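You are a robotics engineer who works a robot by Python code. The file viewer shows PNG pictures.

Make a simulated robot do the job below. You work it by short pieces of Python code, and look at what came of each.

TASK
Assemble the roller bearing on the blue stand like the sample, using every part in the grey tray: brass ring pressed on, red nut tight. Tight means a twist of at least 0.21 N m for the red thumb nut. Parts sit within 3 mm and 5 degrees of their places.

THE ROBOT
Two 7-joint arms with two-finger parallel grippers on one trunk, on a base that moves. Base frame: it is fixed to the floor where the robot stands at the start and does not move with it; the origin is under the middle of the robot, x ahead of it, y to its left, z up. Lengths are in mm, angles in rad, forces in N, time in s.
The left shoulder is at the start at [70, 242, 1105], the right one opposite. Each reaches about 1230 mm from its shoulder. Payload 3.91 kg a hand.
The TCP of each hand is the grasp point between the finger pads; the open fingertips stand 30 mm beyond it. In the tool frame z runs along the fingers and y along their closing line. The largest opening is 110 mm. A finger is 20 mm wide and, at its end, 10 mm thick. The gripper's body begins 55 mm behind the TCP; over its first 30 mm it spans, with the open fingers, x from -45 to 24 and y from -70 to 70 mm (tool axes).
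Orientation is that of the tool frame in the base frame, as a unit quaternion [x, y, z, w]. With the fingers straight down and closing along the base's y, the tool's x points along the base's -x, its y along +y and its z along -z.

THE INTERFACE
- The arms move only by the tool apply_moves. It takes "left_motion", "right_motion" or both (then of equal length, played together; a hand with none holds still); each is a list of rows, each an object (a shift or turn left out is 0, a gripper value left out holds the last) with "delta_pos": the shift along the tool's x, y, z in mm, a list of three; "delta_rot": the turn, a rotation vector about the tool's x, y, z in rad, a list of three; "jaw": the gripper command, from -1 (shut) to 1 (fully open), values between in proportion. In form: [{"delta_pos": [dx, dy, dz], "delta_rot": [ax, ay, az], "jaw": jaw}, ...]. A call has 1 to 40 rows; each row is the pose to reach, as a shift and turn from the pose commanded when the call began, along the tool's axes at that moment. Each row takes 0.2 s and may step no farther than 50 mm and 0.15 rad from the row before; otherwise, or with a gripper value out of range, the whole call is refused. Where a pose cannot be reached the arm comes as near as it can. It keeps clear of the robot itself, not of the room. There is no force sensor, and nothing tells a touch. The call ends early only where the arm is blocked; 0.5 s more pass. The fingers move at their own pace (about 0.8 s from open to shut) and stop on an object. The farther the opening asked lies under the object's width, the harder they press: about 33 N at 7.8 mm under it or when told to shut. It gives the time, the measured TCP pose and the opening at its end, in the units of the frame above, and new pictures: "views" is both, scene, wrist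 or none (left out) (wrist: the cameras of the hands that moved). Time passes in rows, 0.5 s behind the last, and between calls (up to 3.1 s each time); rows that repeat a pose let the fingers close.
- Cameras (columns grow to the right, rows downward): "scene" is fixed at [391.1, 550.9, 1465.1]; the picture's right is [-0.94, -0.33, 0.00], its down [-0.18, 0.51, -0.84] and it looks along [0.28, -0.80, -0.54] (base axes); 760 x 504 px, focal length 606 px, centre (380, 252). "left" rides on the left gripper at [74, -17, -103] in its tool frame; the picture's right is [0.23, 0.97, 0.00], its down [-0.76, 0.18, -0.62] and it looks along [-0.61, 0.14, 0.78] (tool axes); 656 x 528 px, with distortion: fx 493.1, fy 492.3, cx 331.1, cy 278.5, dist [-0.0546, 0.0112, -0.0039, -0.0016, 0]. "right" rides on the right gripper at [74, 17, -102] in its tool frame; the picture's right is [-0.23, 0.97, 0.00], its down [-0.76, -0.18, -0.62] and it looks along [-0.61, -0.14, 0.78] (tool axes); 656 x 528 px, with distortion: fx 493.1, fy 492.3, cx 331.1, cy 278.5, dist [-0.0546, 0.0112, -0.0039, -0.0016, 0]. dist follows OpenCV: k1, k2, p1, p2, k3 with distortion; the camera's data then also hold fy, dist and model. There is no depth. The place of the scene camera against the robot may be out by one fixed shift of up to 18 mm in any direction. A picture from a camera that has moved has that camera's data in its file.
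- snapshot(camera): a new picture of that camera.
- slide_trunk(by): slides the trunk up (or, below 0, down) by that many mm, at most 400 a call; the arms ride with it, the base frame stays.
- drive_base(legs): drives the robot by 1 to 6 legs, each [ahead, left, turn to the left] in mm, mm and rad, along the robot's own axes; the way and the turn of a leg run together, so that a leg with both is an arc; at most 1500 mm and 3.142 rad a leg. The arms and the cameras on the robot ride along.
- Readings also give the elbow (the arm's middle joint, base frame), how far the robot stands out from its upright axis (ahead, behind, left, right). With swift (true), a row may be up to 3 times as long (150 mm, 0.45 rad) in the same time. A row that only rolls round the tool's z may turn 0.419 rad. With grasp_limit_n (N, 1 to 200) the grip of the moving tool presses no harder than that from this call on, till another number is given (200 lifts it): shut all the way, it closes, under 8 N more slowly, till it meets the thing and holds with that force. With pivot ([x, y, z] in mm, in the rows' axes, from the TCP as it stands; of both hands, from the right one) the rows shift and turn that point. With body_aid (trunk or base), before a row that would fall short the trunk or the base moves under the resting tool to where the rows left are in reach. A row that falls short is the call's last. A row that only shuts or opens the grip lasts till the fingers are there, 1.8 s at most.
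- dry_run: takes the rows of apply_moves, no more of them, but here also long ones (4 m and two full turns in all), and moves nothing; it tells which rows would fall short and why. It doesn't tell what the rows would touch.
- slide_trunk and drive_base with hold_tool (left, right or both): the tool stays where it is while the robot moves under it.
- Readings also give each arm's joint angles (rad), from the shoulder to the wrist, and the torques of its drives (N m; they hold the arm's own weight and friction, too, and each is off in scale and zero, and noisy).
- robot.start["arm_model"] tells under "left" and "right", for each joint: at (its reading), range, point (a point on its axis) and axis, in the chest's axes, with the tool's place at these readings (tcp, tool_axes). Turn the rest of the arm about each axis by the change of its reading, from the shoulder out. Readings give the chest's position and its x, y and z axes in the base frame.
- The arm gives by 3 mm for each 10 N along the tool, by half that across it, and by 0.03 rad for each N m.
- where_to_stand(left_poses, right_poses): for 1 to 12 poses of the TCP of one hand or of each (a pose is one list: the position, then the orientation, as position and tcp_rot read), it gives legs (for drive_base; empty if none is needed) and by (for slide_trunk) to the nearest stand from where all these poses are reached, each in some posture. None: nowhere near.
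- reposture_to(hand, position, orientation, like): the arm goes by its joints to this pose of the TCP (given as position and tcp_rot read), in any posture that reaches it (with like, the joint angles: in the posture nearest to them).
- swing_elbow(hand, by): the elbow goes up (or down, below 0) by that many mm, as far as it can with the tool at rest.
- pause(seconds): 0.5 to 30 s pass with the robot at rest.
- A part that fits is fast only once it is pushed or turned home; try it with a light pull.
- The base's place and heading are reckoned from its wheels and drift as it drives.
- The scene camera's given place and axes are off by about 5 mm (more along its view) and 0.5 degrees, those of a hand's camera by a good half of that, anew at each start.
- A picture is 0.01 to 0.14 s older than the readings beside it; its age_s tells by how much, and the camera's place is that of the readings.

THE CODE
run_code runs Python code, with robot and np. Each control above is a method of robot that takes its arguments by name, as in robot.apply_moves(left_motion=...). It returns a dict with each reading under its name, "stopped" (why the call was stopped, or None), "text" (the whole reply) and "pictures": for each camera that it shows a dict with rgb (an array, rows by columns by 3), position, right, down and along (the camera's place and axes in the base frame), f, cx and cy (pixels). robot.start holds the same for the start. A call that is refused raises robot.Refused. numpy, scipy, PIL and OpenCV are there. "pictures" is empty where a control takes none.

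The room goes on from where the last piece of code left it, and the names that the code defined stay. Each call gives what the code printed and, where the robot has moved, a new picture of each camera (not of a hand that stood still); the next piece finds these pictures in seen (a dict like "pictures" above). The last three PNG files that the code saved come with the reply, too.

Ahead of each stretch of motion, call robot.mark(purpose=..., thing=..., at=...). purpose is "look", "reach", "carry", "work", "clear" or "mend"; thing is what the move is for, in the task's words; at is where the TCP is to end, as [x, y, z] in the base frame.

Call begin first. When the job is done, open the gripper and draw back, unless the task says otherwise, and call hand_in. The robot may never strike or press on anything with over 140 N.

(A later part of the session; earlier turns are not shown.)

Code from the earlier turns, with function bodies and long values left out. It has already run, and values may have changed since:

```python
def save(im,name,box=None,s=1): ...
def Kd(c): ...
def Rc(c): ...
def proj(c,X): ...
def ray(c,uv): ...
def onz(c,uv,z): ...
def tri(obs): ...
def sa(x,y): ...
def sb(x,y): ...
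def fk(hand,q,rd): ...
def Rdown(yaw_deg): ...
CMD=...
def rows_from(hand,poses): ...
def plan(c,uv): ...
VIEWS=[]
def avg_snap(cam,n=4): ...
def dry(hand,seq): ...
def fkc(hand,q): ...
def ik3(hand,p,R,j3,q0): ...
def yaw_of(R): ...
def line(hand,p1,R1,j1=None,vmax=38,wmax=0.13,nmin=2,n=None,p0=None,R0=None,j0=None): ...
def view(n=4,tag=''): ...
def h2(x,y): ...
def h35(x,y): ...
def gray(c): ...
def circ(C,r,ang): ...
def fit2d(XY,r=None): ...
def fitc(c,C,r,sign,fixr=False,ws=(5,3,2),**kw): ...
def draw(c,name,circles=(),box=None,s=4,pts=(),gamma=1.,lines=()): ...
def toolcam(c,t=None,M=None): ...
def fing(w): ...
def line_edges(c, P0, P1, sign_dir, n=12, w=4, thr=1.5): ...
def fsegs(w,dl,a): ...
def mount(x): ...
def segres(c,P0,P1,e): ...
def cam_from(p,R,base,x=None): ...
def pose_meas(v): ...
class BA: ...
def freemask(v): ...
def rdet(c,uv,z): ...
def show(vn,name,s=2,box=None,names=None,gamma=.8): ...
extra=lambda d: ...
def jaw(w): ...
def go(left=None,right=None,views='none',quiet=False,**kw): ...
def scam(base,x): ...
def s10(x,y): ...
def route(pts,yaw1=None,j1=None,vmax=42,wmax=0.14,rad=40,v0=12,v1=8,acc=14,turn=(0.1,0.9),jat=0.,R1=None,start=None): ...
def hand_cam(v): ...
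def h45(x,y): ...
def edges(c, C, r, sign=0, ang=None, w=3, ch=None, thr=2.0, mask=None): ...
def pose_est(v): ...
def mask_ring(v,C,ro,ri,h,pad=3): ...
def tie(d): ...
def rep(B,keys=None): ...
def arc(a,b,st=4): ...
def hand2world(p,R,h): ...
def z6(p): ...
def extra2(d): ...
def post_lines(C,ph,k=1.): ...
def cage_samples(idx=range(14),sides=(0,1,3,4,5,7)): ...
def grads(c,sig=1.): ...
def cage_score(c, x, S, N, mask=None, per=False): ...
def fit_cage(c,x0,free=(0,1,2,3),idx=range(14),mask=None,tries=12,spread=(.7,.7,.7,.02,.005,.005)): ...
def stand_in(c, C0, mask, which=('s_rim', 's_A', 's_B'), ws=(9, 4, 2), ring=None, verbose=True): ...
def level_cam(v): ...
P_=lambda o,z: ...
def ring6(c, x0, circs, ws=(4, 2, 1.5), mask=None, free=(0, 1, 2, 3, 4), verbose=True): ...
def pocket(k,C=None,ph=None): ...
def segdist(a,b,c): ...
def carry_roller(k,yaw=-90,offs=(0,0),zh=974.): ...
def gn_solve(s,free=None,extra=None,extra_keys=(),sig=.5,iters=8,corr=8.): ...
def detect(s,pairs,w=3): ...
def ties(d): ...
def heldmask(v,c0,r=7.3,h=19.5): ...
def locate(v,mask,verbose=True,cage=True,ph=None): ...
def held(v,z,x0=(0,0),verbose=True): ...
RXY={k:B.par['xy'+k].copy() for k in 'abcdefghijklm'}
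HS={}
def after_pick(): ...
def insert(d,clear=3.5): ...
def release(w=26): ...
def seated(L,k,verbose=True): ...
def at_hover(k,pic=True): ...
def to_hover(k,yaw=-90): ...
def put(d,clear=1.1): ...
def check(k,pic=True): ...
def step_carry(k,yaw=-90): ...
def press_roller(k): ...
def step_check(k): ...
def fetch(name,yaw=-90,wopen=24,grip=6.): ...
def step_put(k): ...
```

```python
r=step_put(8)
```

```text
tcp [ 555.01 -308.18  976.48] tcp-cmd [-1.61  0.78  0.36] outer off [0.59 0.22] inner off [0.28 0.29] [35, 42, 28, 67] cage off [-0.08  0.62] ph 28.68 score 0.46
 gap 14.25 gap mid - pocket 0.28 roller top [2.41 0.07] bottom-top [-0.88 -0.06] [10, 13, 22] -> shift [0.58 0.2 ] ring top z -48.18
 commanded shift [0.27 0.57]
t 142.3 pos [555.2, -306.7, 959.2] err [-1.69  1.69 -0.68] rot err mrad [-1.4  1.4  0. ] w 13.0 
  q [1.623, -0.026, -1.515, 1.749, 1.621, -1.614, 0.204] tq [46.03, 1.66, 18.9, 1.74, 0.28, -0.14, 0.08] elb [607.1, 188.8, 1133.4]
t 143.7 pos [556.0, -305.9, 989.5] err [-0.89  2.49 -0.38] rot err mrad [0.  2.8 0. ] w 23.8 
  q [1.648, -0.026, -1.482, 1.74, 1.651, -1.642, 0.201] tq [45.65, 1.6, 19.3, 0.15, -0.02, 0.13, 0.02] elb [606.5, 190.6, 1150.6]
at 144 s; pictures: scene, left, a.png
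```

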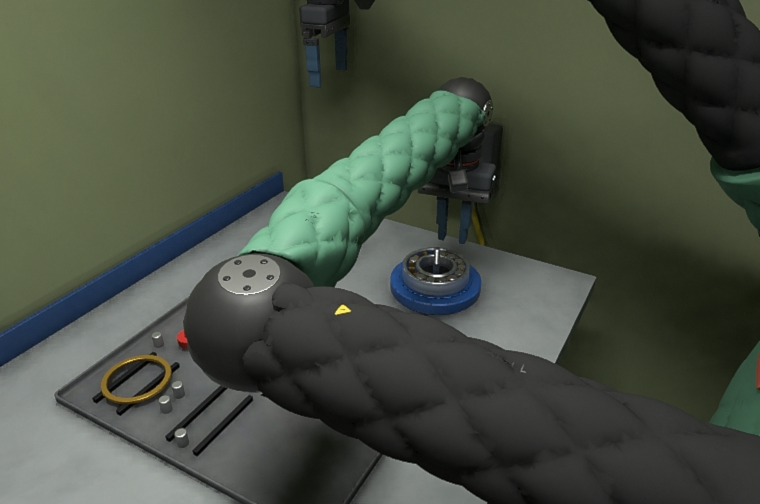

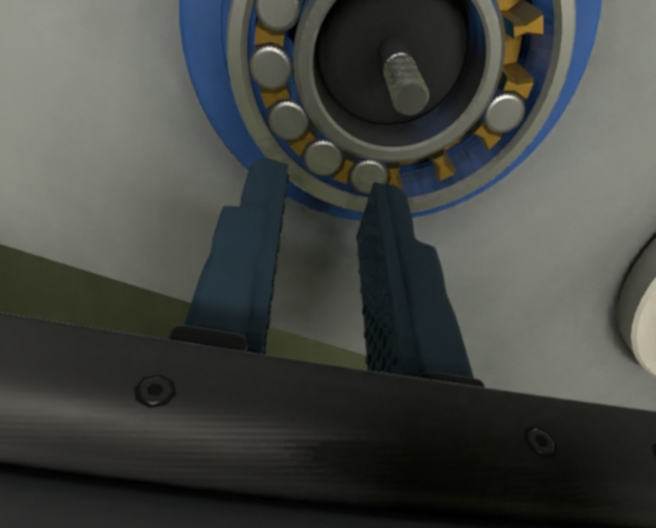

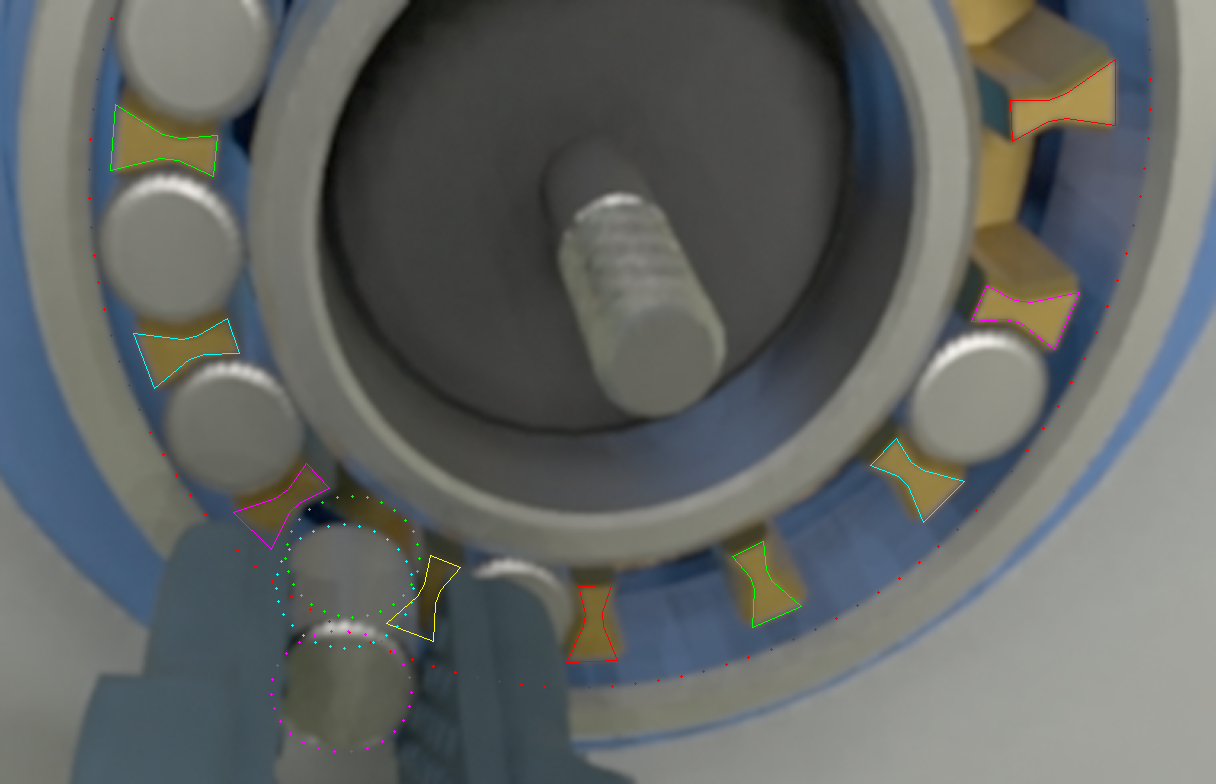

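```python
ok=step_check(8)
print(RXY)
print([k for k in VIEWS] if isinstance(VIEWS,dict) else len(VIEWS))
```

```text
tcp [ 555.8  -307.05  990.22] tcp-cmd [-1.09  1.34  0.34] outer off [ 0.63 -0.05] inner off [0.42 0.02] [41, 49, 45, 65] cage off [0.03 0.3 ] ph 28.38 score 0.55
 roller 8 offset from pocket [0.01 0.04] 20 12
seated [1, 2, 3, 4, 5, 6, 7, 8, 9, 12]
{'a': array([634.38, -85.36]), 'b': array([710.77, 130.02]), 'c': array([773.35, 146.99]), 'd': array([770.56,  40.86]), 'e': array([769.04, -60.43]), 'f': array([ 790.55, -110.  ]), 'g': array([812.52, -20.16]), 'h': array([810.21,   3.42]), 'i': array([825.35,  80.34]), 'j': array([825.02, 107.89]), 'k': array([656.1 , -45.14]), 'l': array([695.52, -93.72]), 'm': array([914.86,   4.3 ])}
61
at 144 s; pictures: a.png
```

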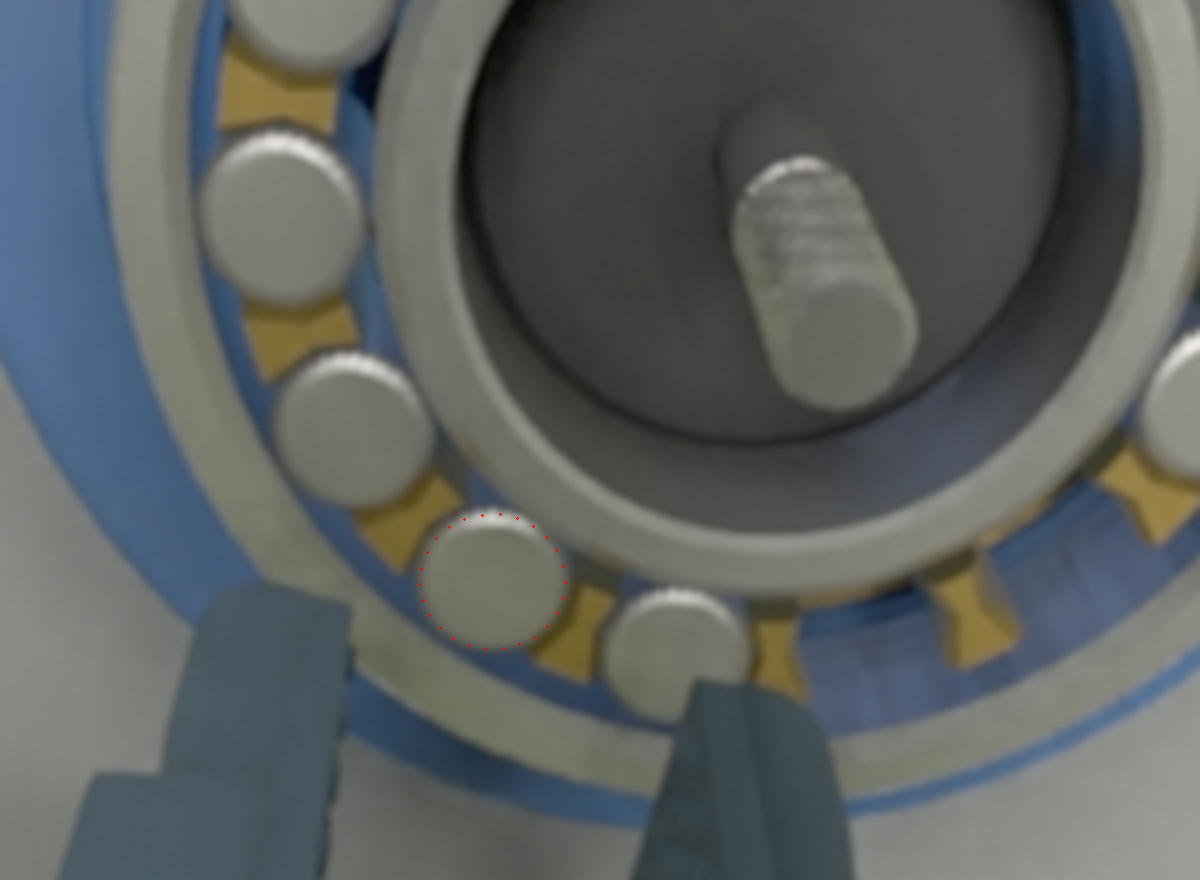

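```python
r=fetch('c')
```

```text
t 148.4 pos [774.1, 145.3, 927.6] err [-0.25  0.11  0.8 ] rot err mrad [-1.4  4.2  0. ] w 12.6 
  q [1.539, 0.719, -1.491, 1.815, 1.557, -1.63, -0.478] tq [48.12, 1.15, 19.5, 2.46, 0.03, 0.16, 0.04] elb [502.6, 572.4, 1093.0]
at 148 s; pictures: scene, left
```

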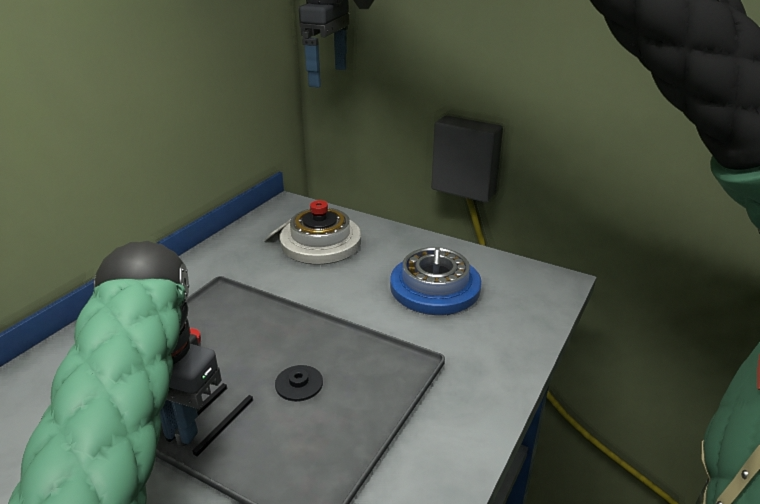

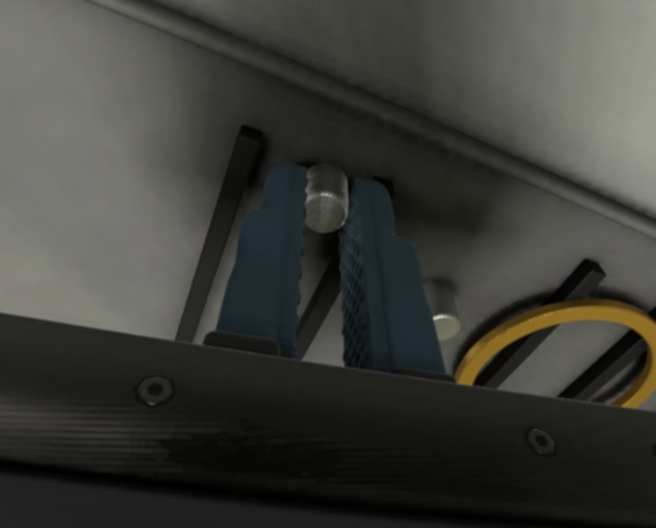

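```python
r=step_carry(10)
```

```text
roller top [  1.66   0.38 -24.83] bottom [  1.41  -0.05 -44.03] 19 15 19
 opening 12.6 z in hand -24.83
t 152.8 pos [592.2, -307.4, 976.0] err [ 0.38  0.33 -0.13] rot err mrad [-2.8  2.8  0. ] w 12.6 
  q [1.627, -0.019, -1.494, 1.679, 1.627, -1.637, 0.129] tq [47.91, 1.14, 19.63, 1.11, 0.15, 0.01, -0.03] elb [608.9, 192.5, 1134.4]
at 153 s; pictures: scene, left
```

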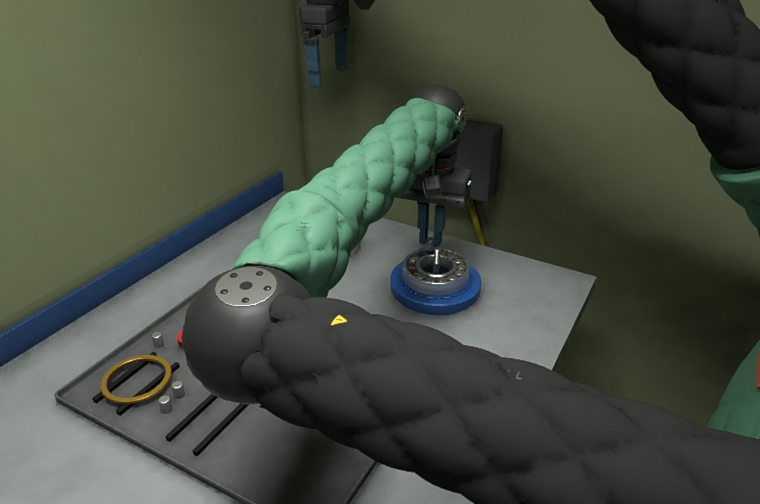

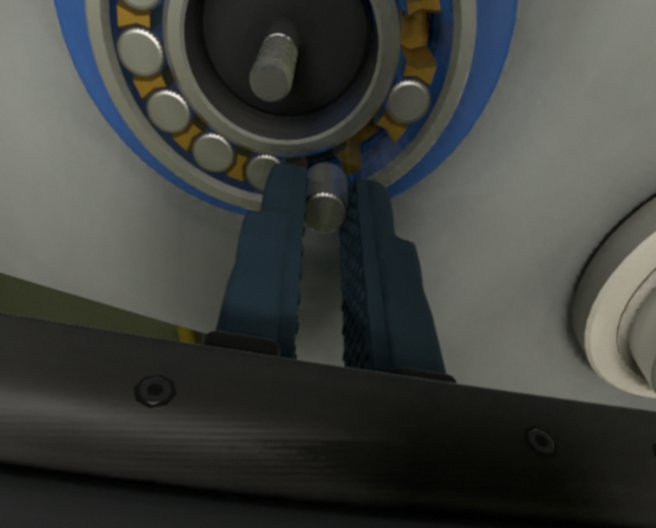

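```python
r=step_put(10)
```

```text
tcp [ 592.61 -307.19  976.16] tcp-cmd [0.78 0.54 0.04] outer off [ 0.66 -0.02] inner off [ 0.36 -0.01] [33, 37, 35, 58] cage off [-0.12  0.3 ] ph 28.30 score 0.47
 gap 14.75 gap mid - pocket 0.57 roller top [1.94 0.12] bottom-top [-1.07  0.22] [13, 14, 22] -> shift [-1.38  0.03] ring top z -47.86
 commanded shift [-0.49  0.28]
t 153.9 pos [591.5, -306.1, 960.8] err [0.17 1.35 0.72] rot err mrad [-4.2  1.4 -2.8] w 12.6 
  q [1.611, -0.017, -1.506, 1.686, 1.607, -1.623, 0.134] tq [46.81, 2.11, 18.34, 2.12, 0.37, -0.33, 0.0] elb [610.9, 196.7, 1127.6]
t 155.6 pos [590.8, -305.6, 990.5] err [-0.53  1.85  0.42] rot err mrad [ 4.2  4.2 -2.8] w 23.6 
  q [1.635, -0.023, -1.477, 1.676, 1.639, -1.66, 0.133] tq [48.4, 2.37, 19.39, 1.23, 0.17, -0.04, -0.01] elb [608.4, 194.8, 1143.6]
at 156 s; pictures: scene, left, a.png
```

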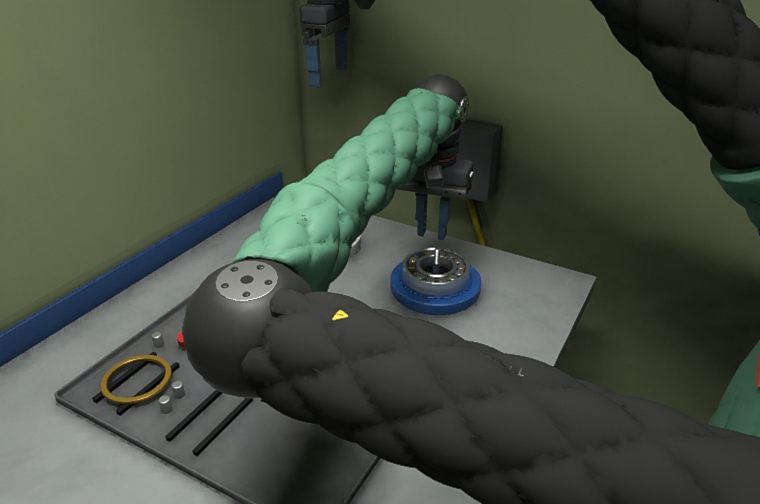

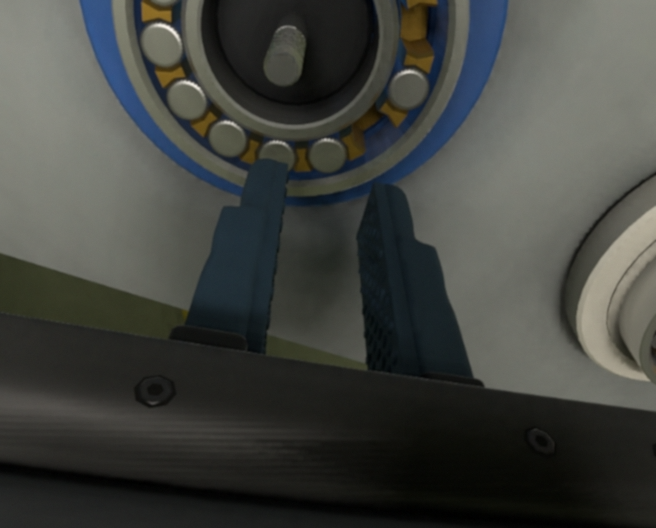

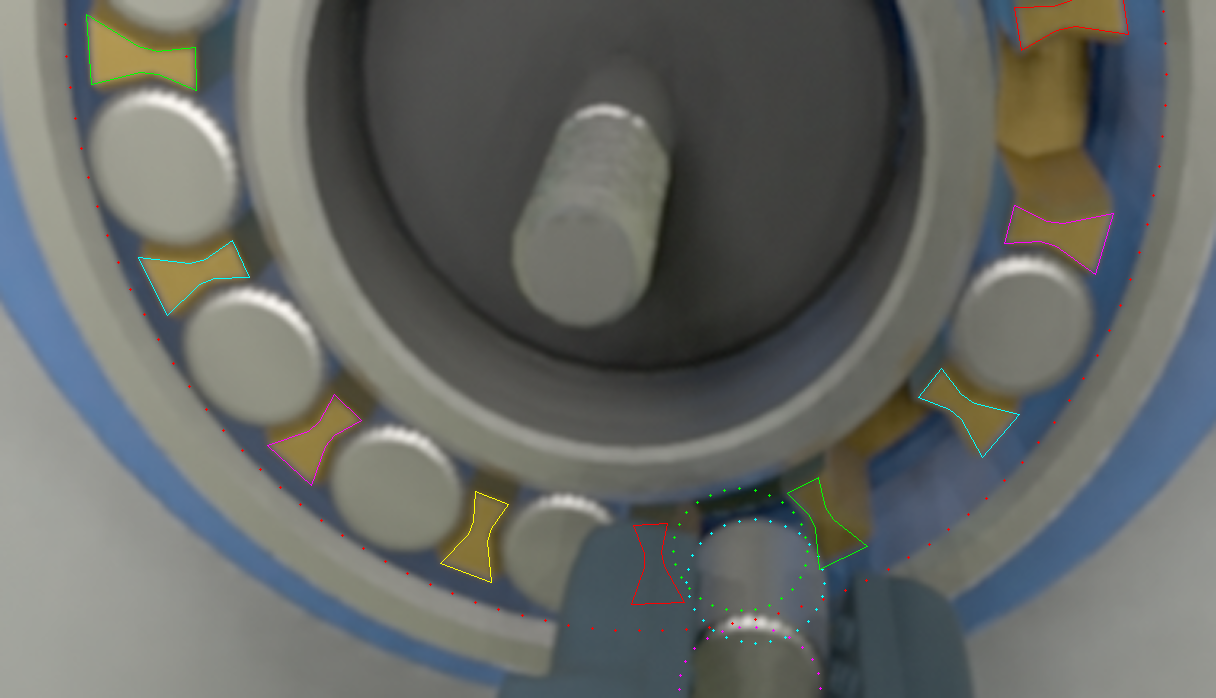

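```python
if step_check(10): r=fetch('j',wopen=23)
```

```text
tcp [ 590.78 -306.85  990.99] tcp-cmd [-0.55  0.6   0.91] outer off [ 0.67 -0.06] inner off [0.13 0.2 ] [37, 45, 43, 56] cage off [0.25 0.15] ph 28.61 score 0.52
 roller 10 offset from pocket [ 0.1 -0.1] 20 13
seated [1, 2, 3, 4, 5, 6, 7, 8, 9, 10, 12]
t 160.2 pos [824.3, 107.7, 925.4] err [-1.72  1.61 -1.4 ] rot err mrad [ 2.8  2.8 -2.8] w 12.8 
  q [1.553, 0.609, -1.503, 1.663, 1.553, -1.63, -0.518] tq [50.65, 0.03, 19.16, 2.16, 0.05, 0.18, 0.01] elb [535.9, 521.6, 1099.7]
at 160 s; pictures: scene, left, a.png
```

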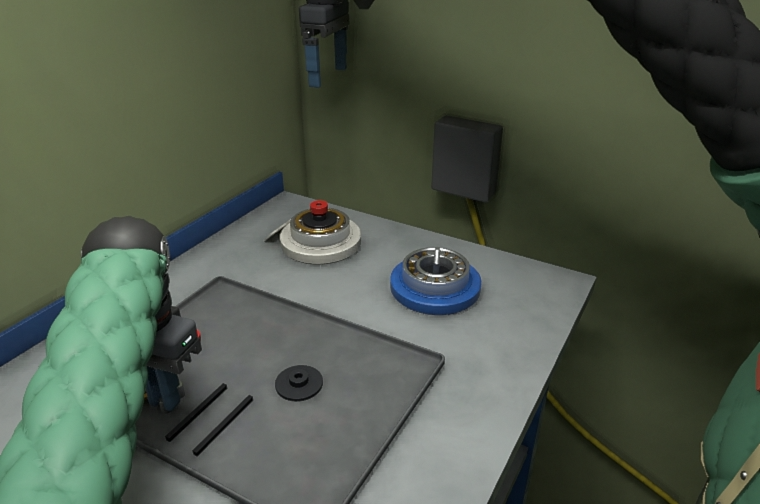

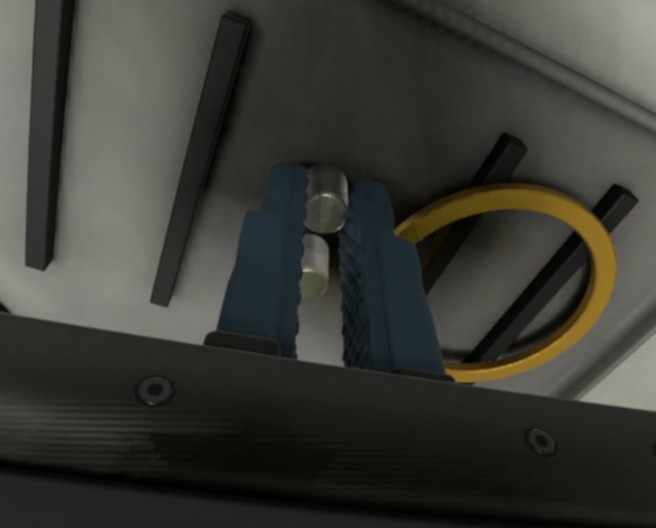

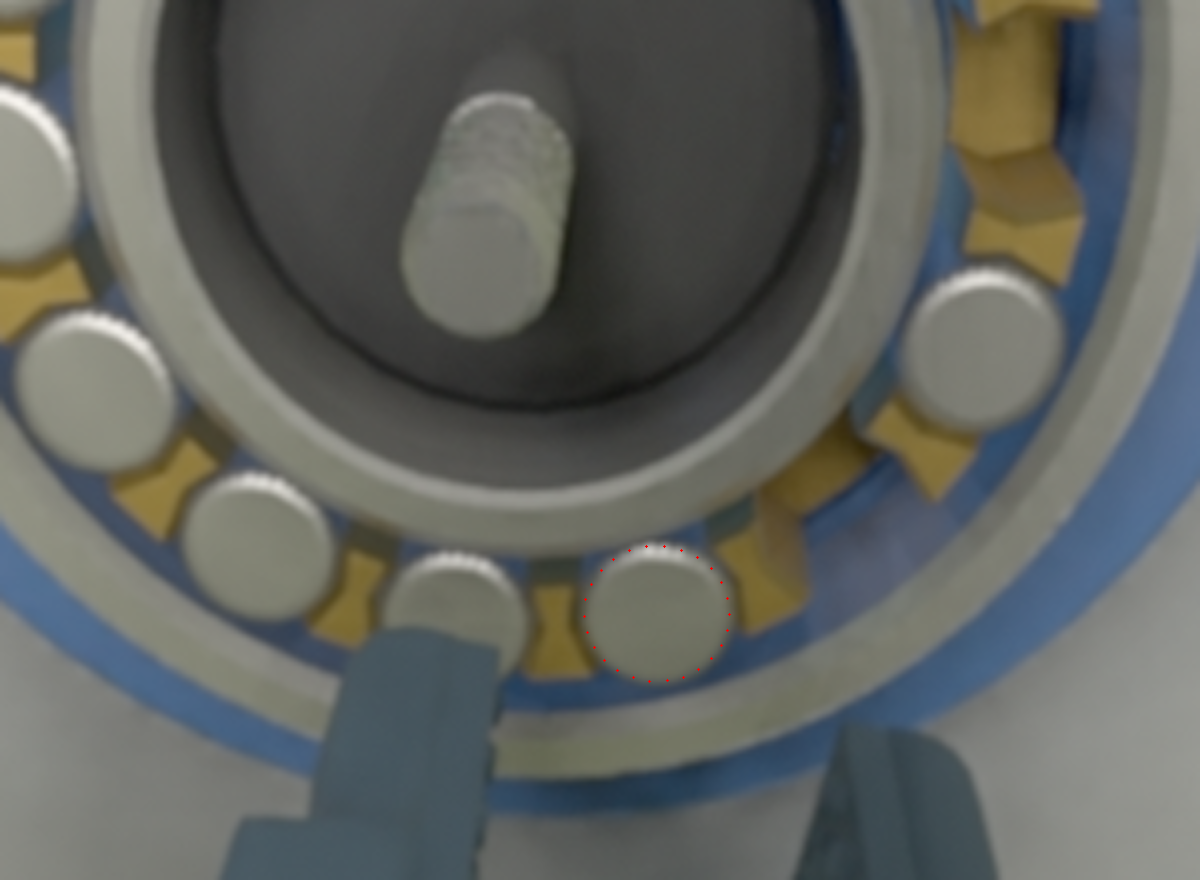

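```python
Vj=view(8,'ring_j')
r=step_carry(11)
```

```text
 roller top [  1.24   0.53 -23.7 ] bottom [  1.18   0.7  -42.9 ] 19 14 18
 opening 12.8 z in hand -23.7
t 164.2 pos [605.0, -296.2, 973.2] err [-0.71 -0.17 -1.8 ] rot err mrad [-1.4  1.4  0. ] w 12.9 
  q [1.609, 0.002, -1.485, 1.677, 1.609, -1.649, 0.108] tq [48.43, 0.15, 19.25, 0.77, 0.16, -0.07, -0.02] elb [609.6, 207.8, 1131.5]
at 164 s; pictures: scene, left
```

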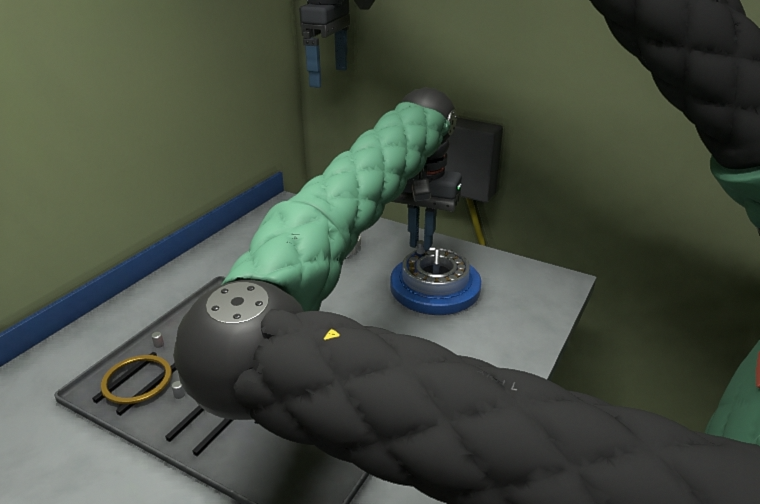

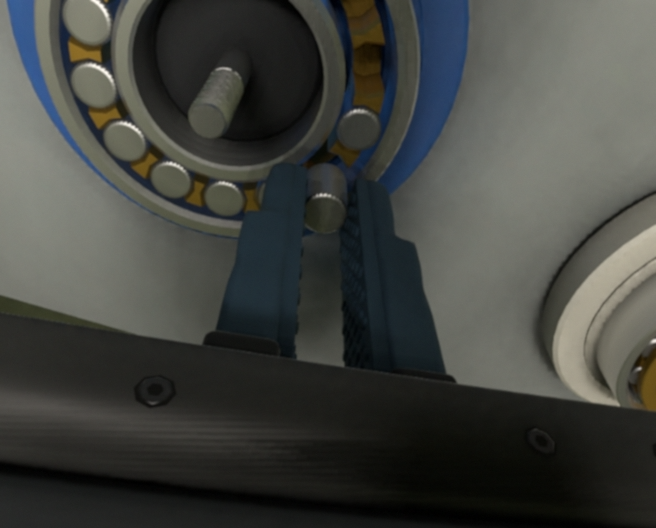

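```python
HS['z']=-24.3
r=step_put(11)
```

```text
tcp [ 605.66 -295.85  973.46] tcp-cmd [-0.06  0.18 -1.54] outer off [0.66 0.03] inner off [0.09 0.28] [32, 42, 34, 65] cage off [0.16 0.23] ph 28.71 score 0.43
 gap 15.12 gap mid - pocket 0.26 roller top [1.76 0.1 ] bottom-top [-0.79  0.01] [18, 14, 22] -> shift [-0.25  0.94] ring top z -45.16
 commanded shift [0.22 1.01]
t 165.3 pos [604.6, -294.9, 961.3] err [-1.34  0.12  0.6 ] rot err mrad [1.4 1.4 0. ] w 12.9 
  q [1.609, 0.003, -1.504, 1.681, 1.606, -1.63, 0.108] tq [48.9, 0.67, 19.21, 1.37, 0.0, 0.21, 0.07] elb [607.3, 206.5, 1124.6]
t 166.8 pos [604.7, -293.7, 990.6] err [-1.24  1.32 -0.1 ] rot err mrad [1.4 1.4 0. ] w 23.6 
  q [1.634, 0.002, -1.473, 1.674, 1.635, -1.66, 0.105] tq [49.26, 0.53, 19.59, 1.14, 0.1, 0.08, -0.05] elb [611.1, 205.4, 1140.8]
at 167 s; pictures: scene, left, a.png
```

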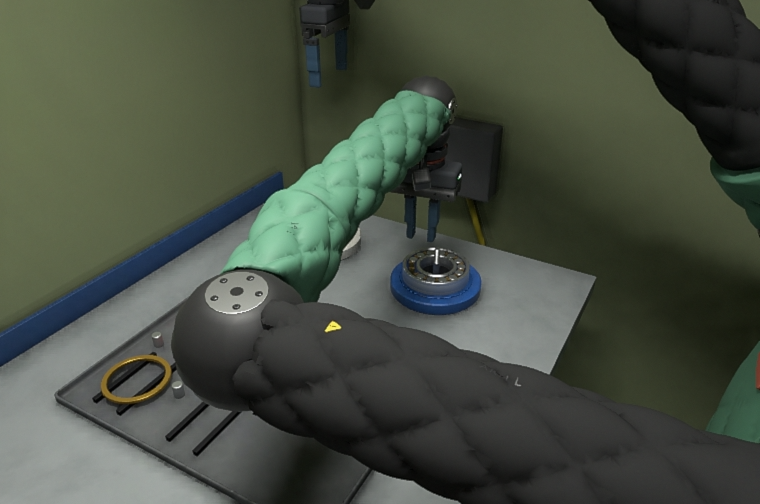

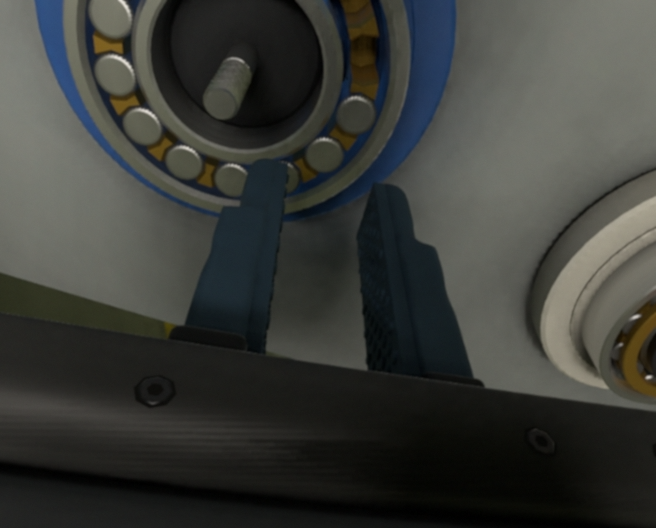

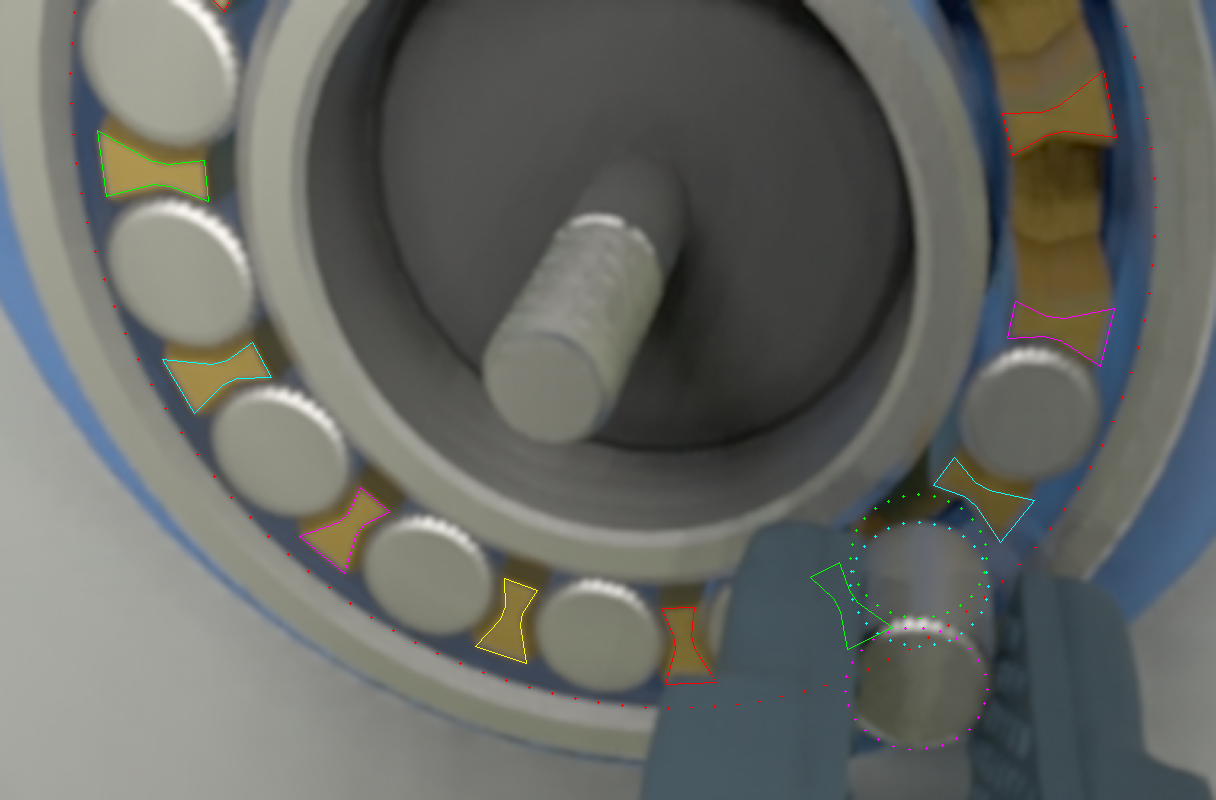

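```python
if step_check(11): r=fetch('i',wopen=21.5,grip=5.7)
```

```text
tcp [ 605.4  -293.96  991.07] tcp-cmd [-0.53  1.06  0.37] outer off [ 0.65 -0.02] inner off [0.06 0.22] [40, 47, 47, 67] cage off [0.19 0.19] ph 28.98 score 0.48
 roller 11 offset from pocket [-0.07  0.1 ] 20 9
seated [1, 2, 3, 4, 5, 6, 7, 8, 9, 10, 11, 12]
t 171.2 pos [824.6, 78.9, 926.1] err [-1.75  0.36 -1.  ] rot err mrad [2.8 2.8 0. ] w 13.0 
  q [1.56, 0.565, -1.51, 1.648, 1.56, -1.625, -0.49] tq [50.95, -0.01, 18.7, 2.52, 0.06, 0.23, 0.01] elb [547.2, 500.6, 1099.5]
at 171 s; pictures: scene, left, a.png
```

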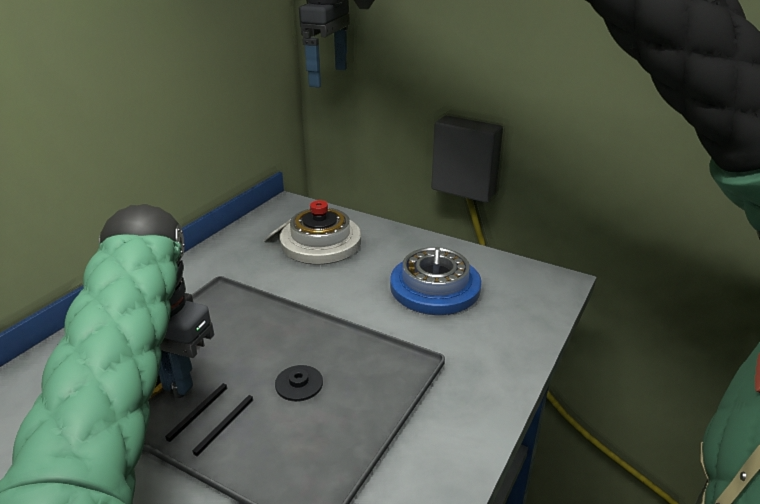

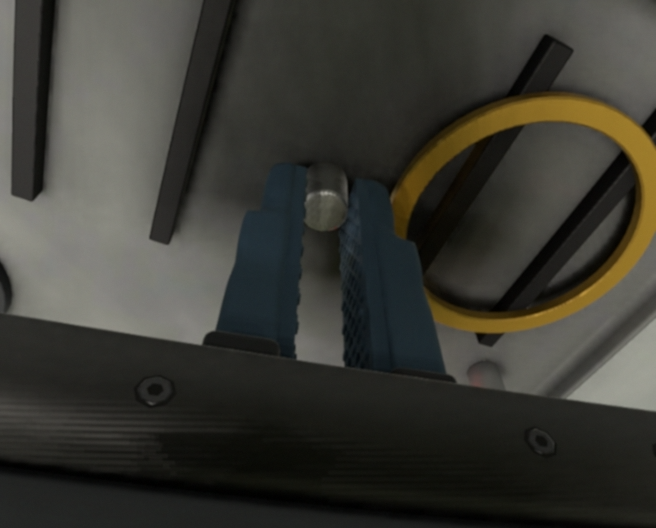

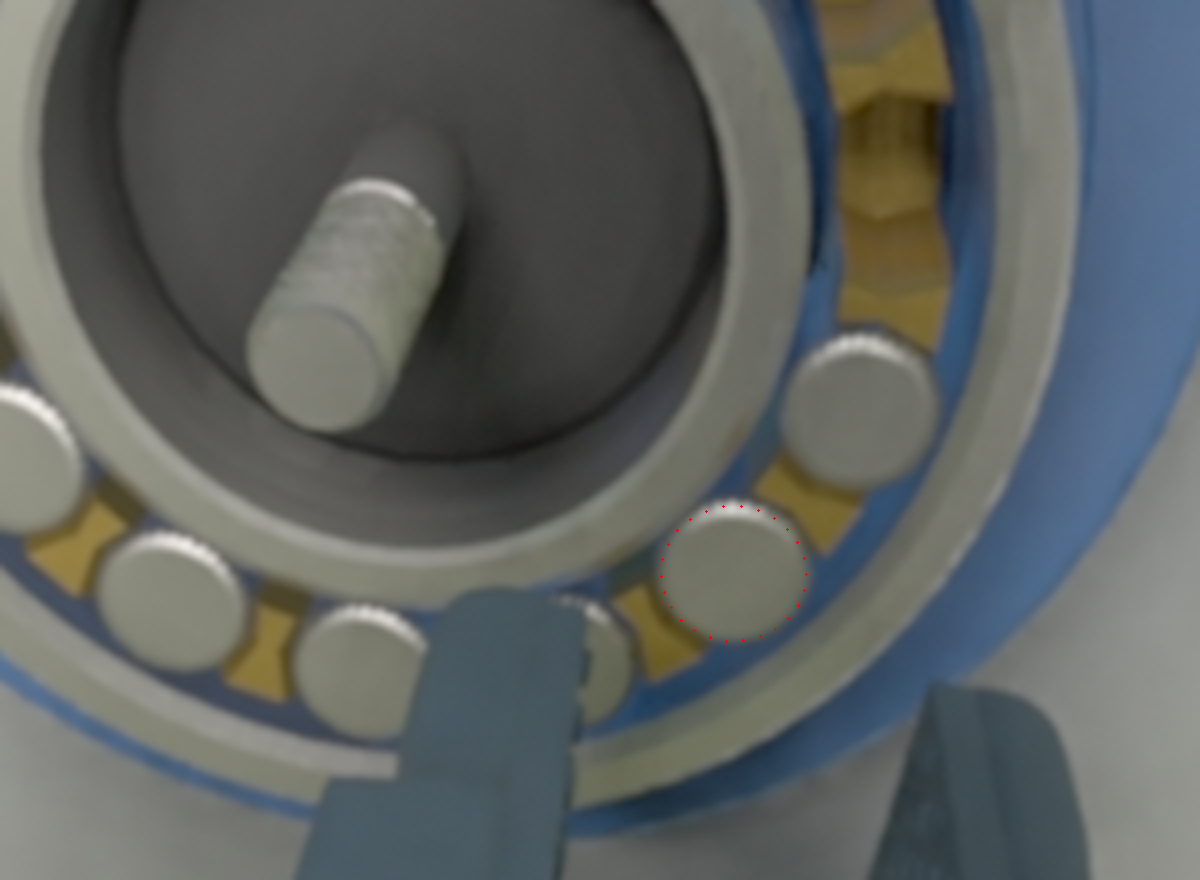

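```python
Vi=view(10,'ring_i')
r=step_carry(0)
```

```text
roller top [  0.96   0.14 -24.5 ] bottom [  1.     0.14 -43.7 ] 19 15 22
 opening 13.0 z in hand -24.5
t 174.8 pos [601.5, -244.2, 974.8] err [-1.79  0.58 -1.  ] rot err mrad [1.4 4.2 0. ] w 13.0 
  q [1.609, 0.094, -1.48, 1.777, 1.62, -1.655, 0.113] tq [48.21, 0.33, 19.63, 0.76, 0.31, -0.02, -0.08] elb [609.7, 258.8, 1127.1]
at 175 s; pictures: scene, left
```

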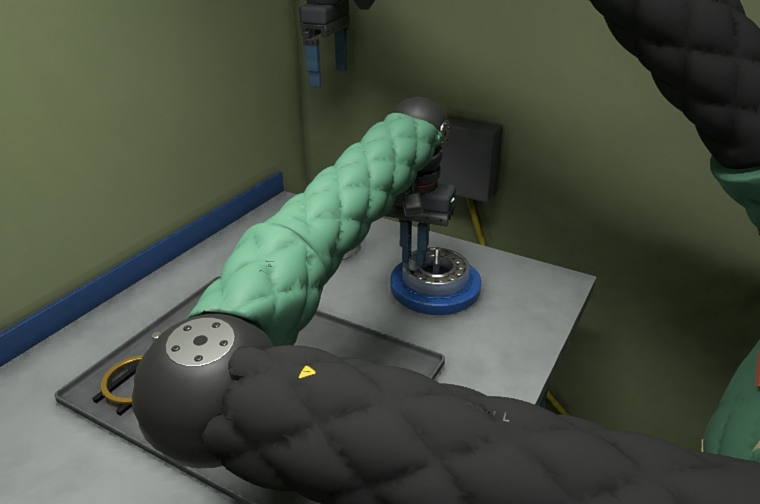

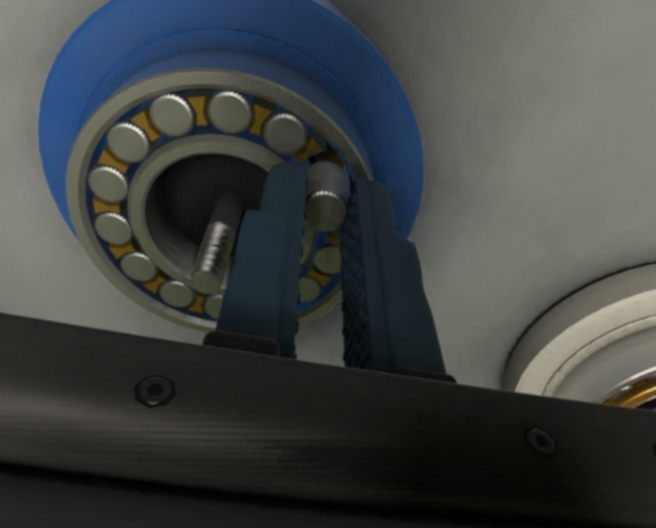

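```python
r=step_put(0)
```

```text
tcp [ 602.75 -243.93  975.13] tcp-cmd [-0.54  0.84 -0.66] outer off [ 0.65 -0.05] inner off [0.04 0.25] [41, 58, 51, 45] cage off [ 0.24 -0.05] ph 29.05 score 0.59
 gap 14.86 gap mid - pocket 0.17 roller top [ 1.14 -0.16] bottom-top [-0.75  0.18] [15, 13, 20] -> shift [ 0.18 -0.27] ring top z -46.83
 commanded shift [0.41 0.13]
t 175.9 pos [602.4, -242.1, 960.9] err [-1.29  2.55  0.4 ] rot err mrad [0.  5.7 0. ] w 13.0 
  q [1.593, 0.096, -1.492, 1.78, 1.604, -1.644, 0.113] tq [47.15, 2.89, 18.06, 0.12, -0.09, -0.47, 0.0] elb [612.2, 256.9, 1119.4]
t 177.2 pos [602.2, -242.9, 990.7] err [-1.49  1.75  0.2 ] rot err mrad [ 4.2 -1.4  0. ] w 24.0 
  q [1.623, 0.094, -1.47, 1.777, 1.632, -1.667, 0.115] tq [48.01, 0.78, 19.48, 0.92, 0.22, 0.08, -0.02] elb [609.2, 252.6, 1139.1]
at 177 s; pictures: scene, left, a.png
```

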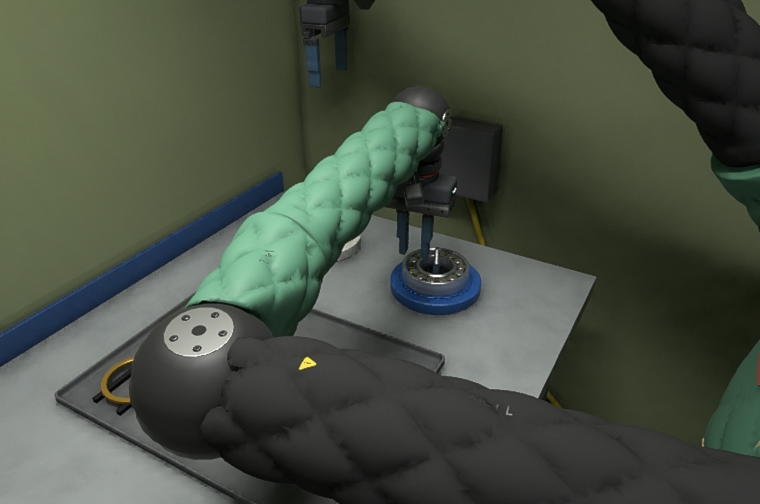

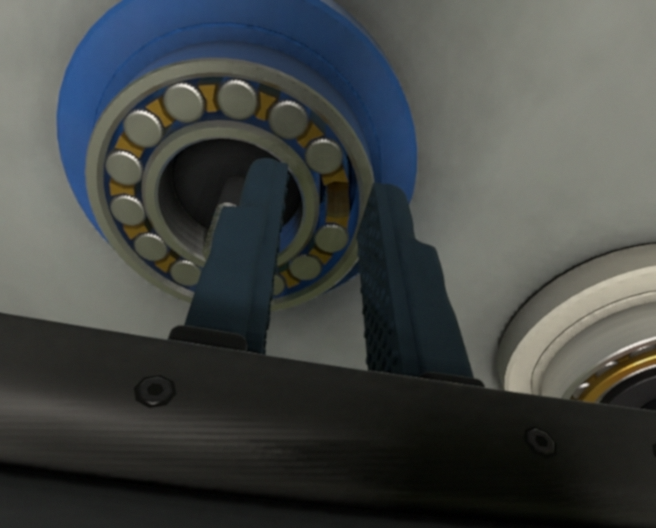

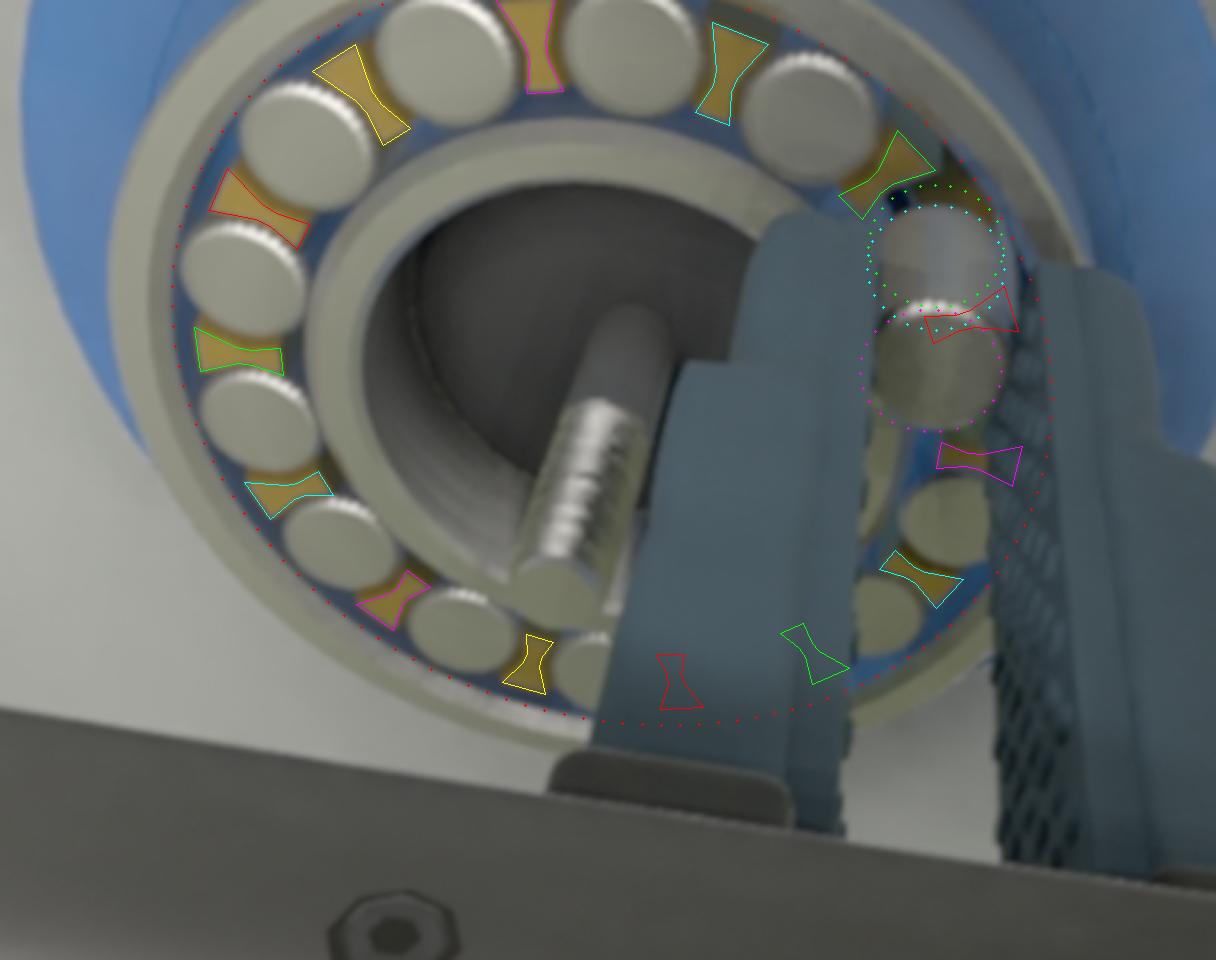

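```python
if step_check(0): r=fetch('m',wopen=23)
```

```text
tcp [ 602.09 -242.81  990.98] tcp-cmd [-1.6   1.85  0.48] outer off [0.91 0.16] inner off [0.13 0.19] [42, 70, 54, 60] cage off [0.26 0.01] ph 29.25 score 0.77
 roller 0 offset from pocket [ 0.07 -0.28] 20 8
seated [0, 1, 2, 3, 4, 5, 6, 7, 8, 9, 10, 11, 12]
t 181.2 pos [914.6, 3.2, 925.2] err [-1.26  0.7  -1.6 ] rot err mrad [4.2 1.4 0. ] w 12.9 
  q [1.569, 0.353, -1.522, 1.326, 1.546, -1.614, -0.599] tq [58.52, 0.37, 18.71, 2.19, 0.04, 0.12, 0.1] elb [589.6, 396.8, 1105.4]
at 181 s; pictures: scene, left, a.png
```

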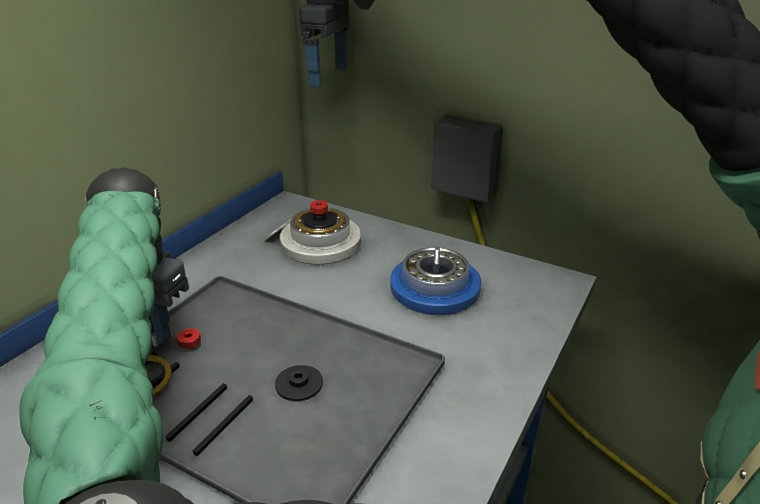

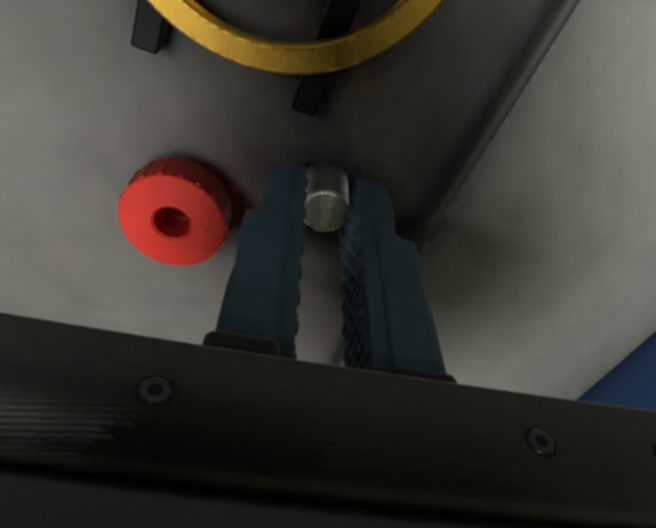

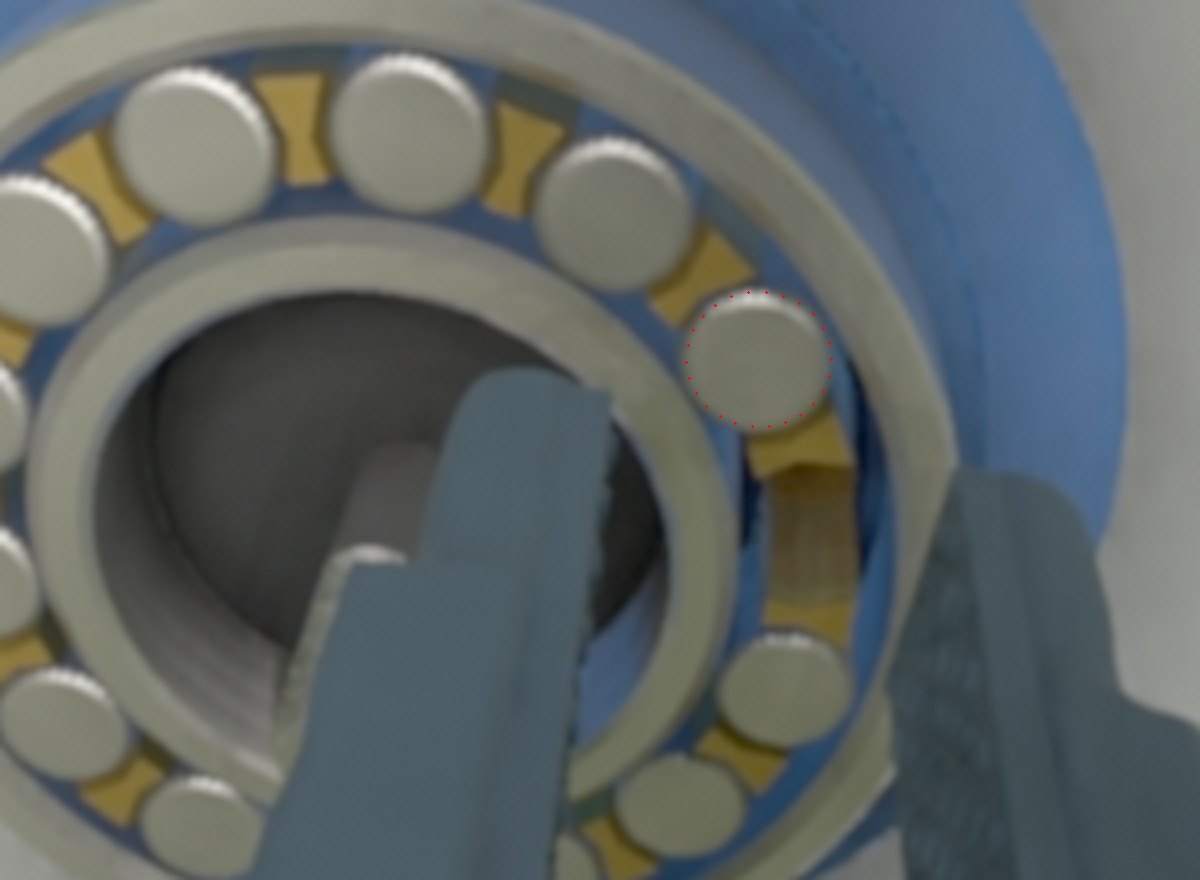

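```python
Vm=view(10,'nut_m')
r=step_carry(13)
```

```text
roller top [  0.52   0.27 -23.65] bottom [  0.63   0.01 -42.85] 19 14 20
 opening 12.9 z in hand -23.65
t 184.2 pos [611.8, -260.3, 974.8] err [-0.23  0.89 -0.15] rot err mrad [4.2 1.4 0. ] w 12.9 
  q [1.611, 0.063, -1.482, 1.731, 1.613, -1.658, 0.099] tq [48.93, -0.06, 19.34, 0.88, 0.09, 0.04, 0.04] elb [608.8, 239.2, 1129.8]
at 184 s; pictures: scene, left
```

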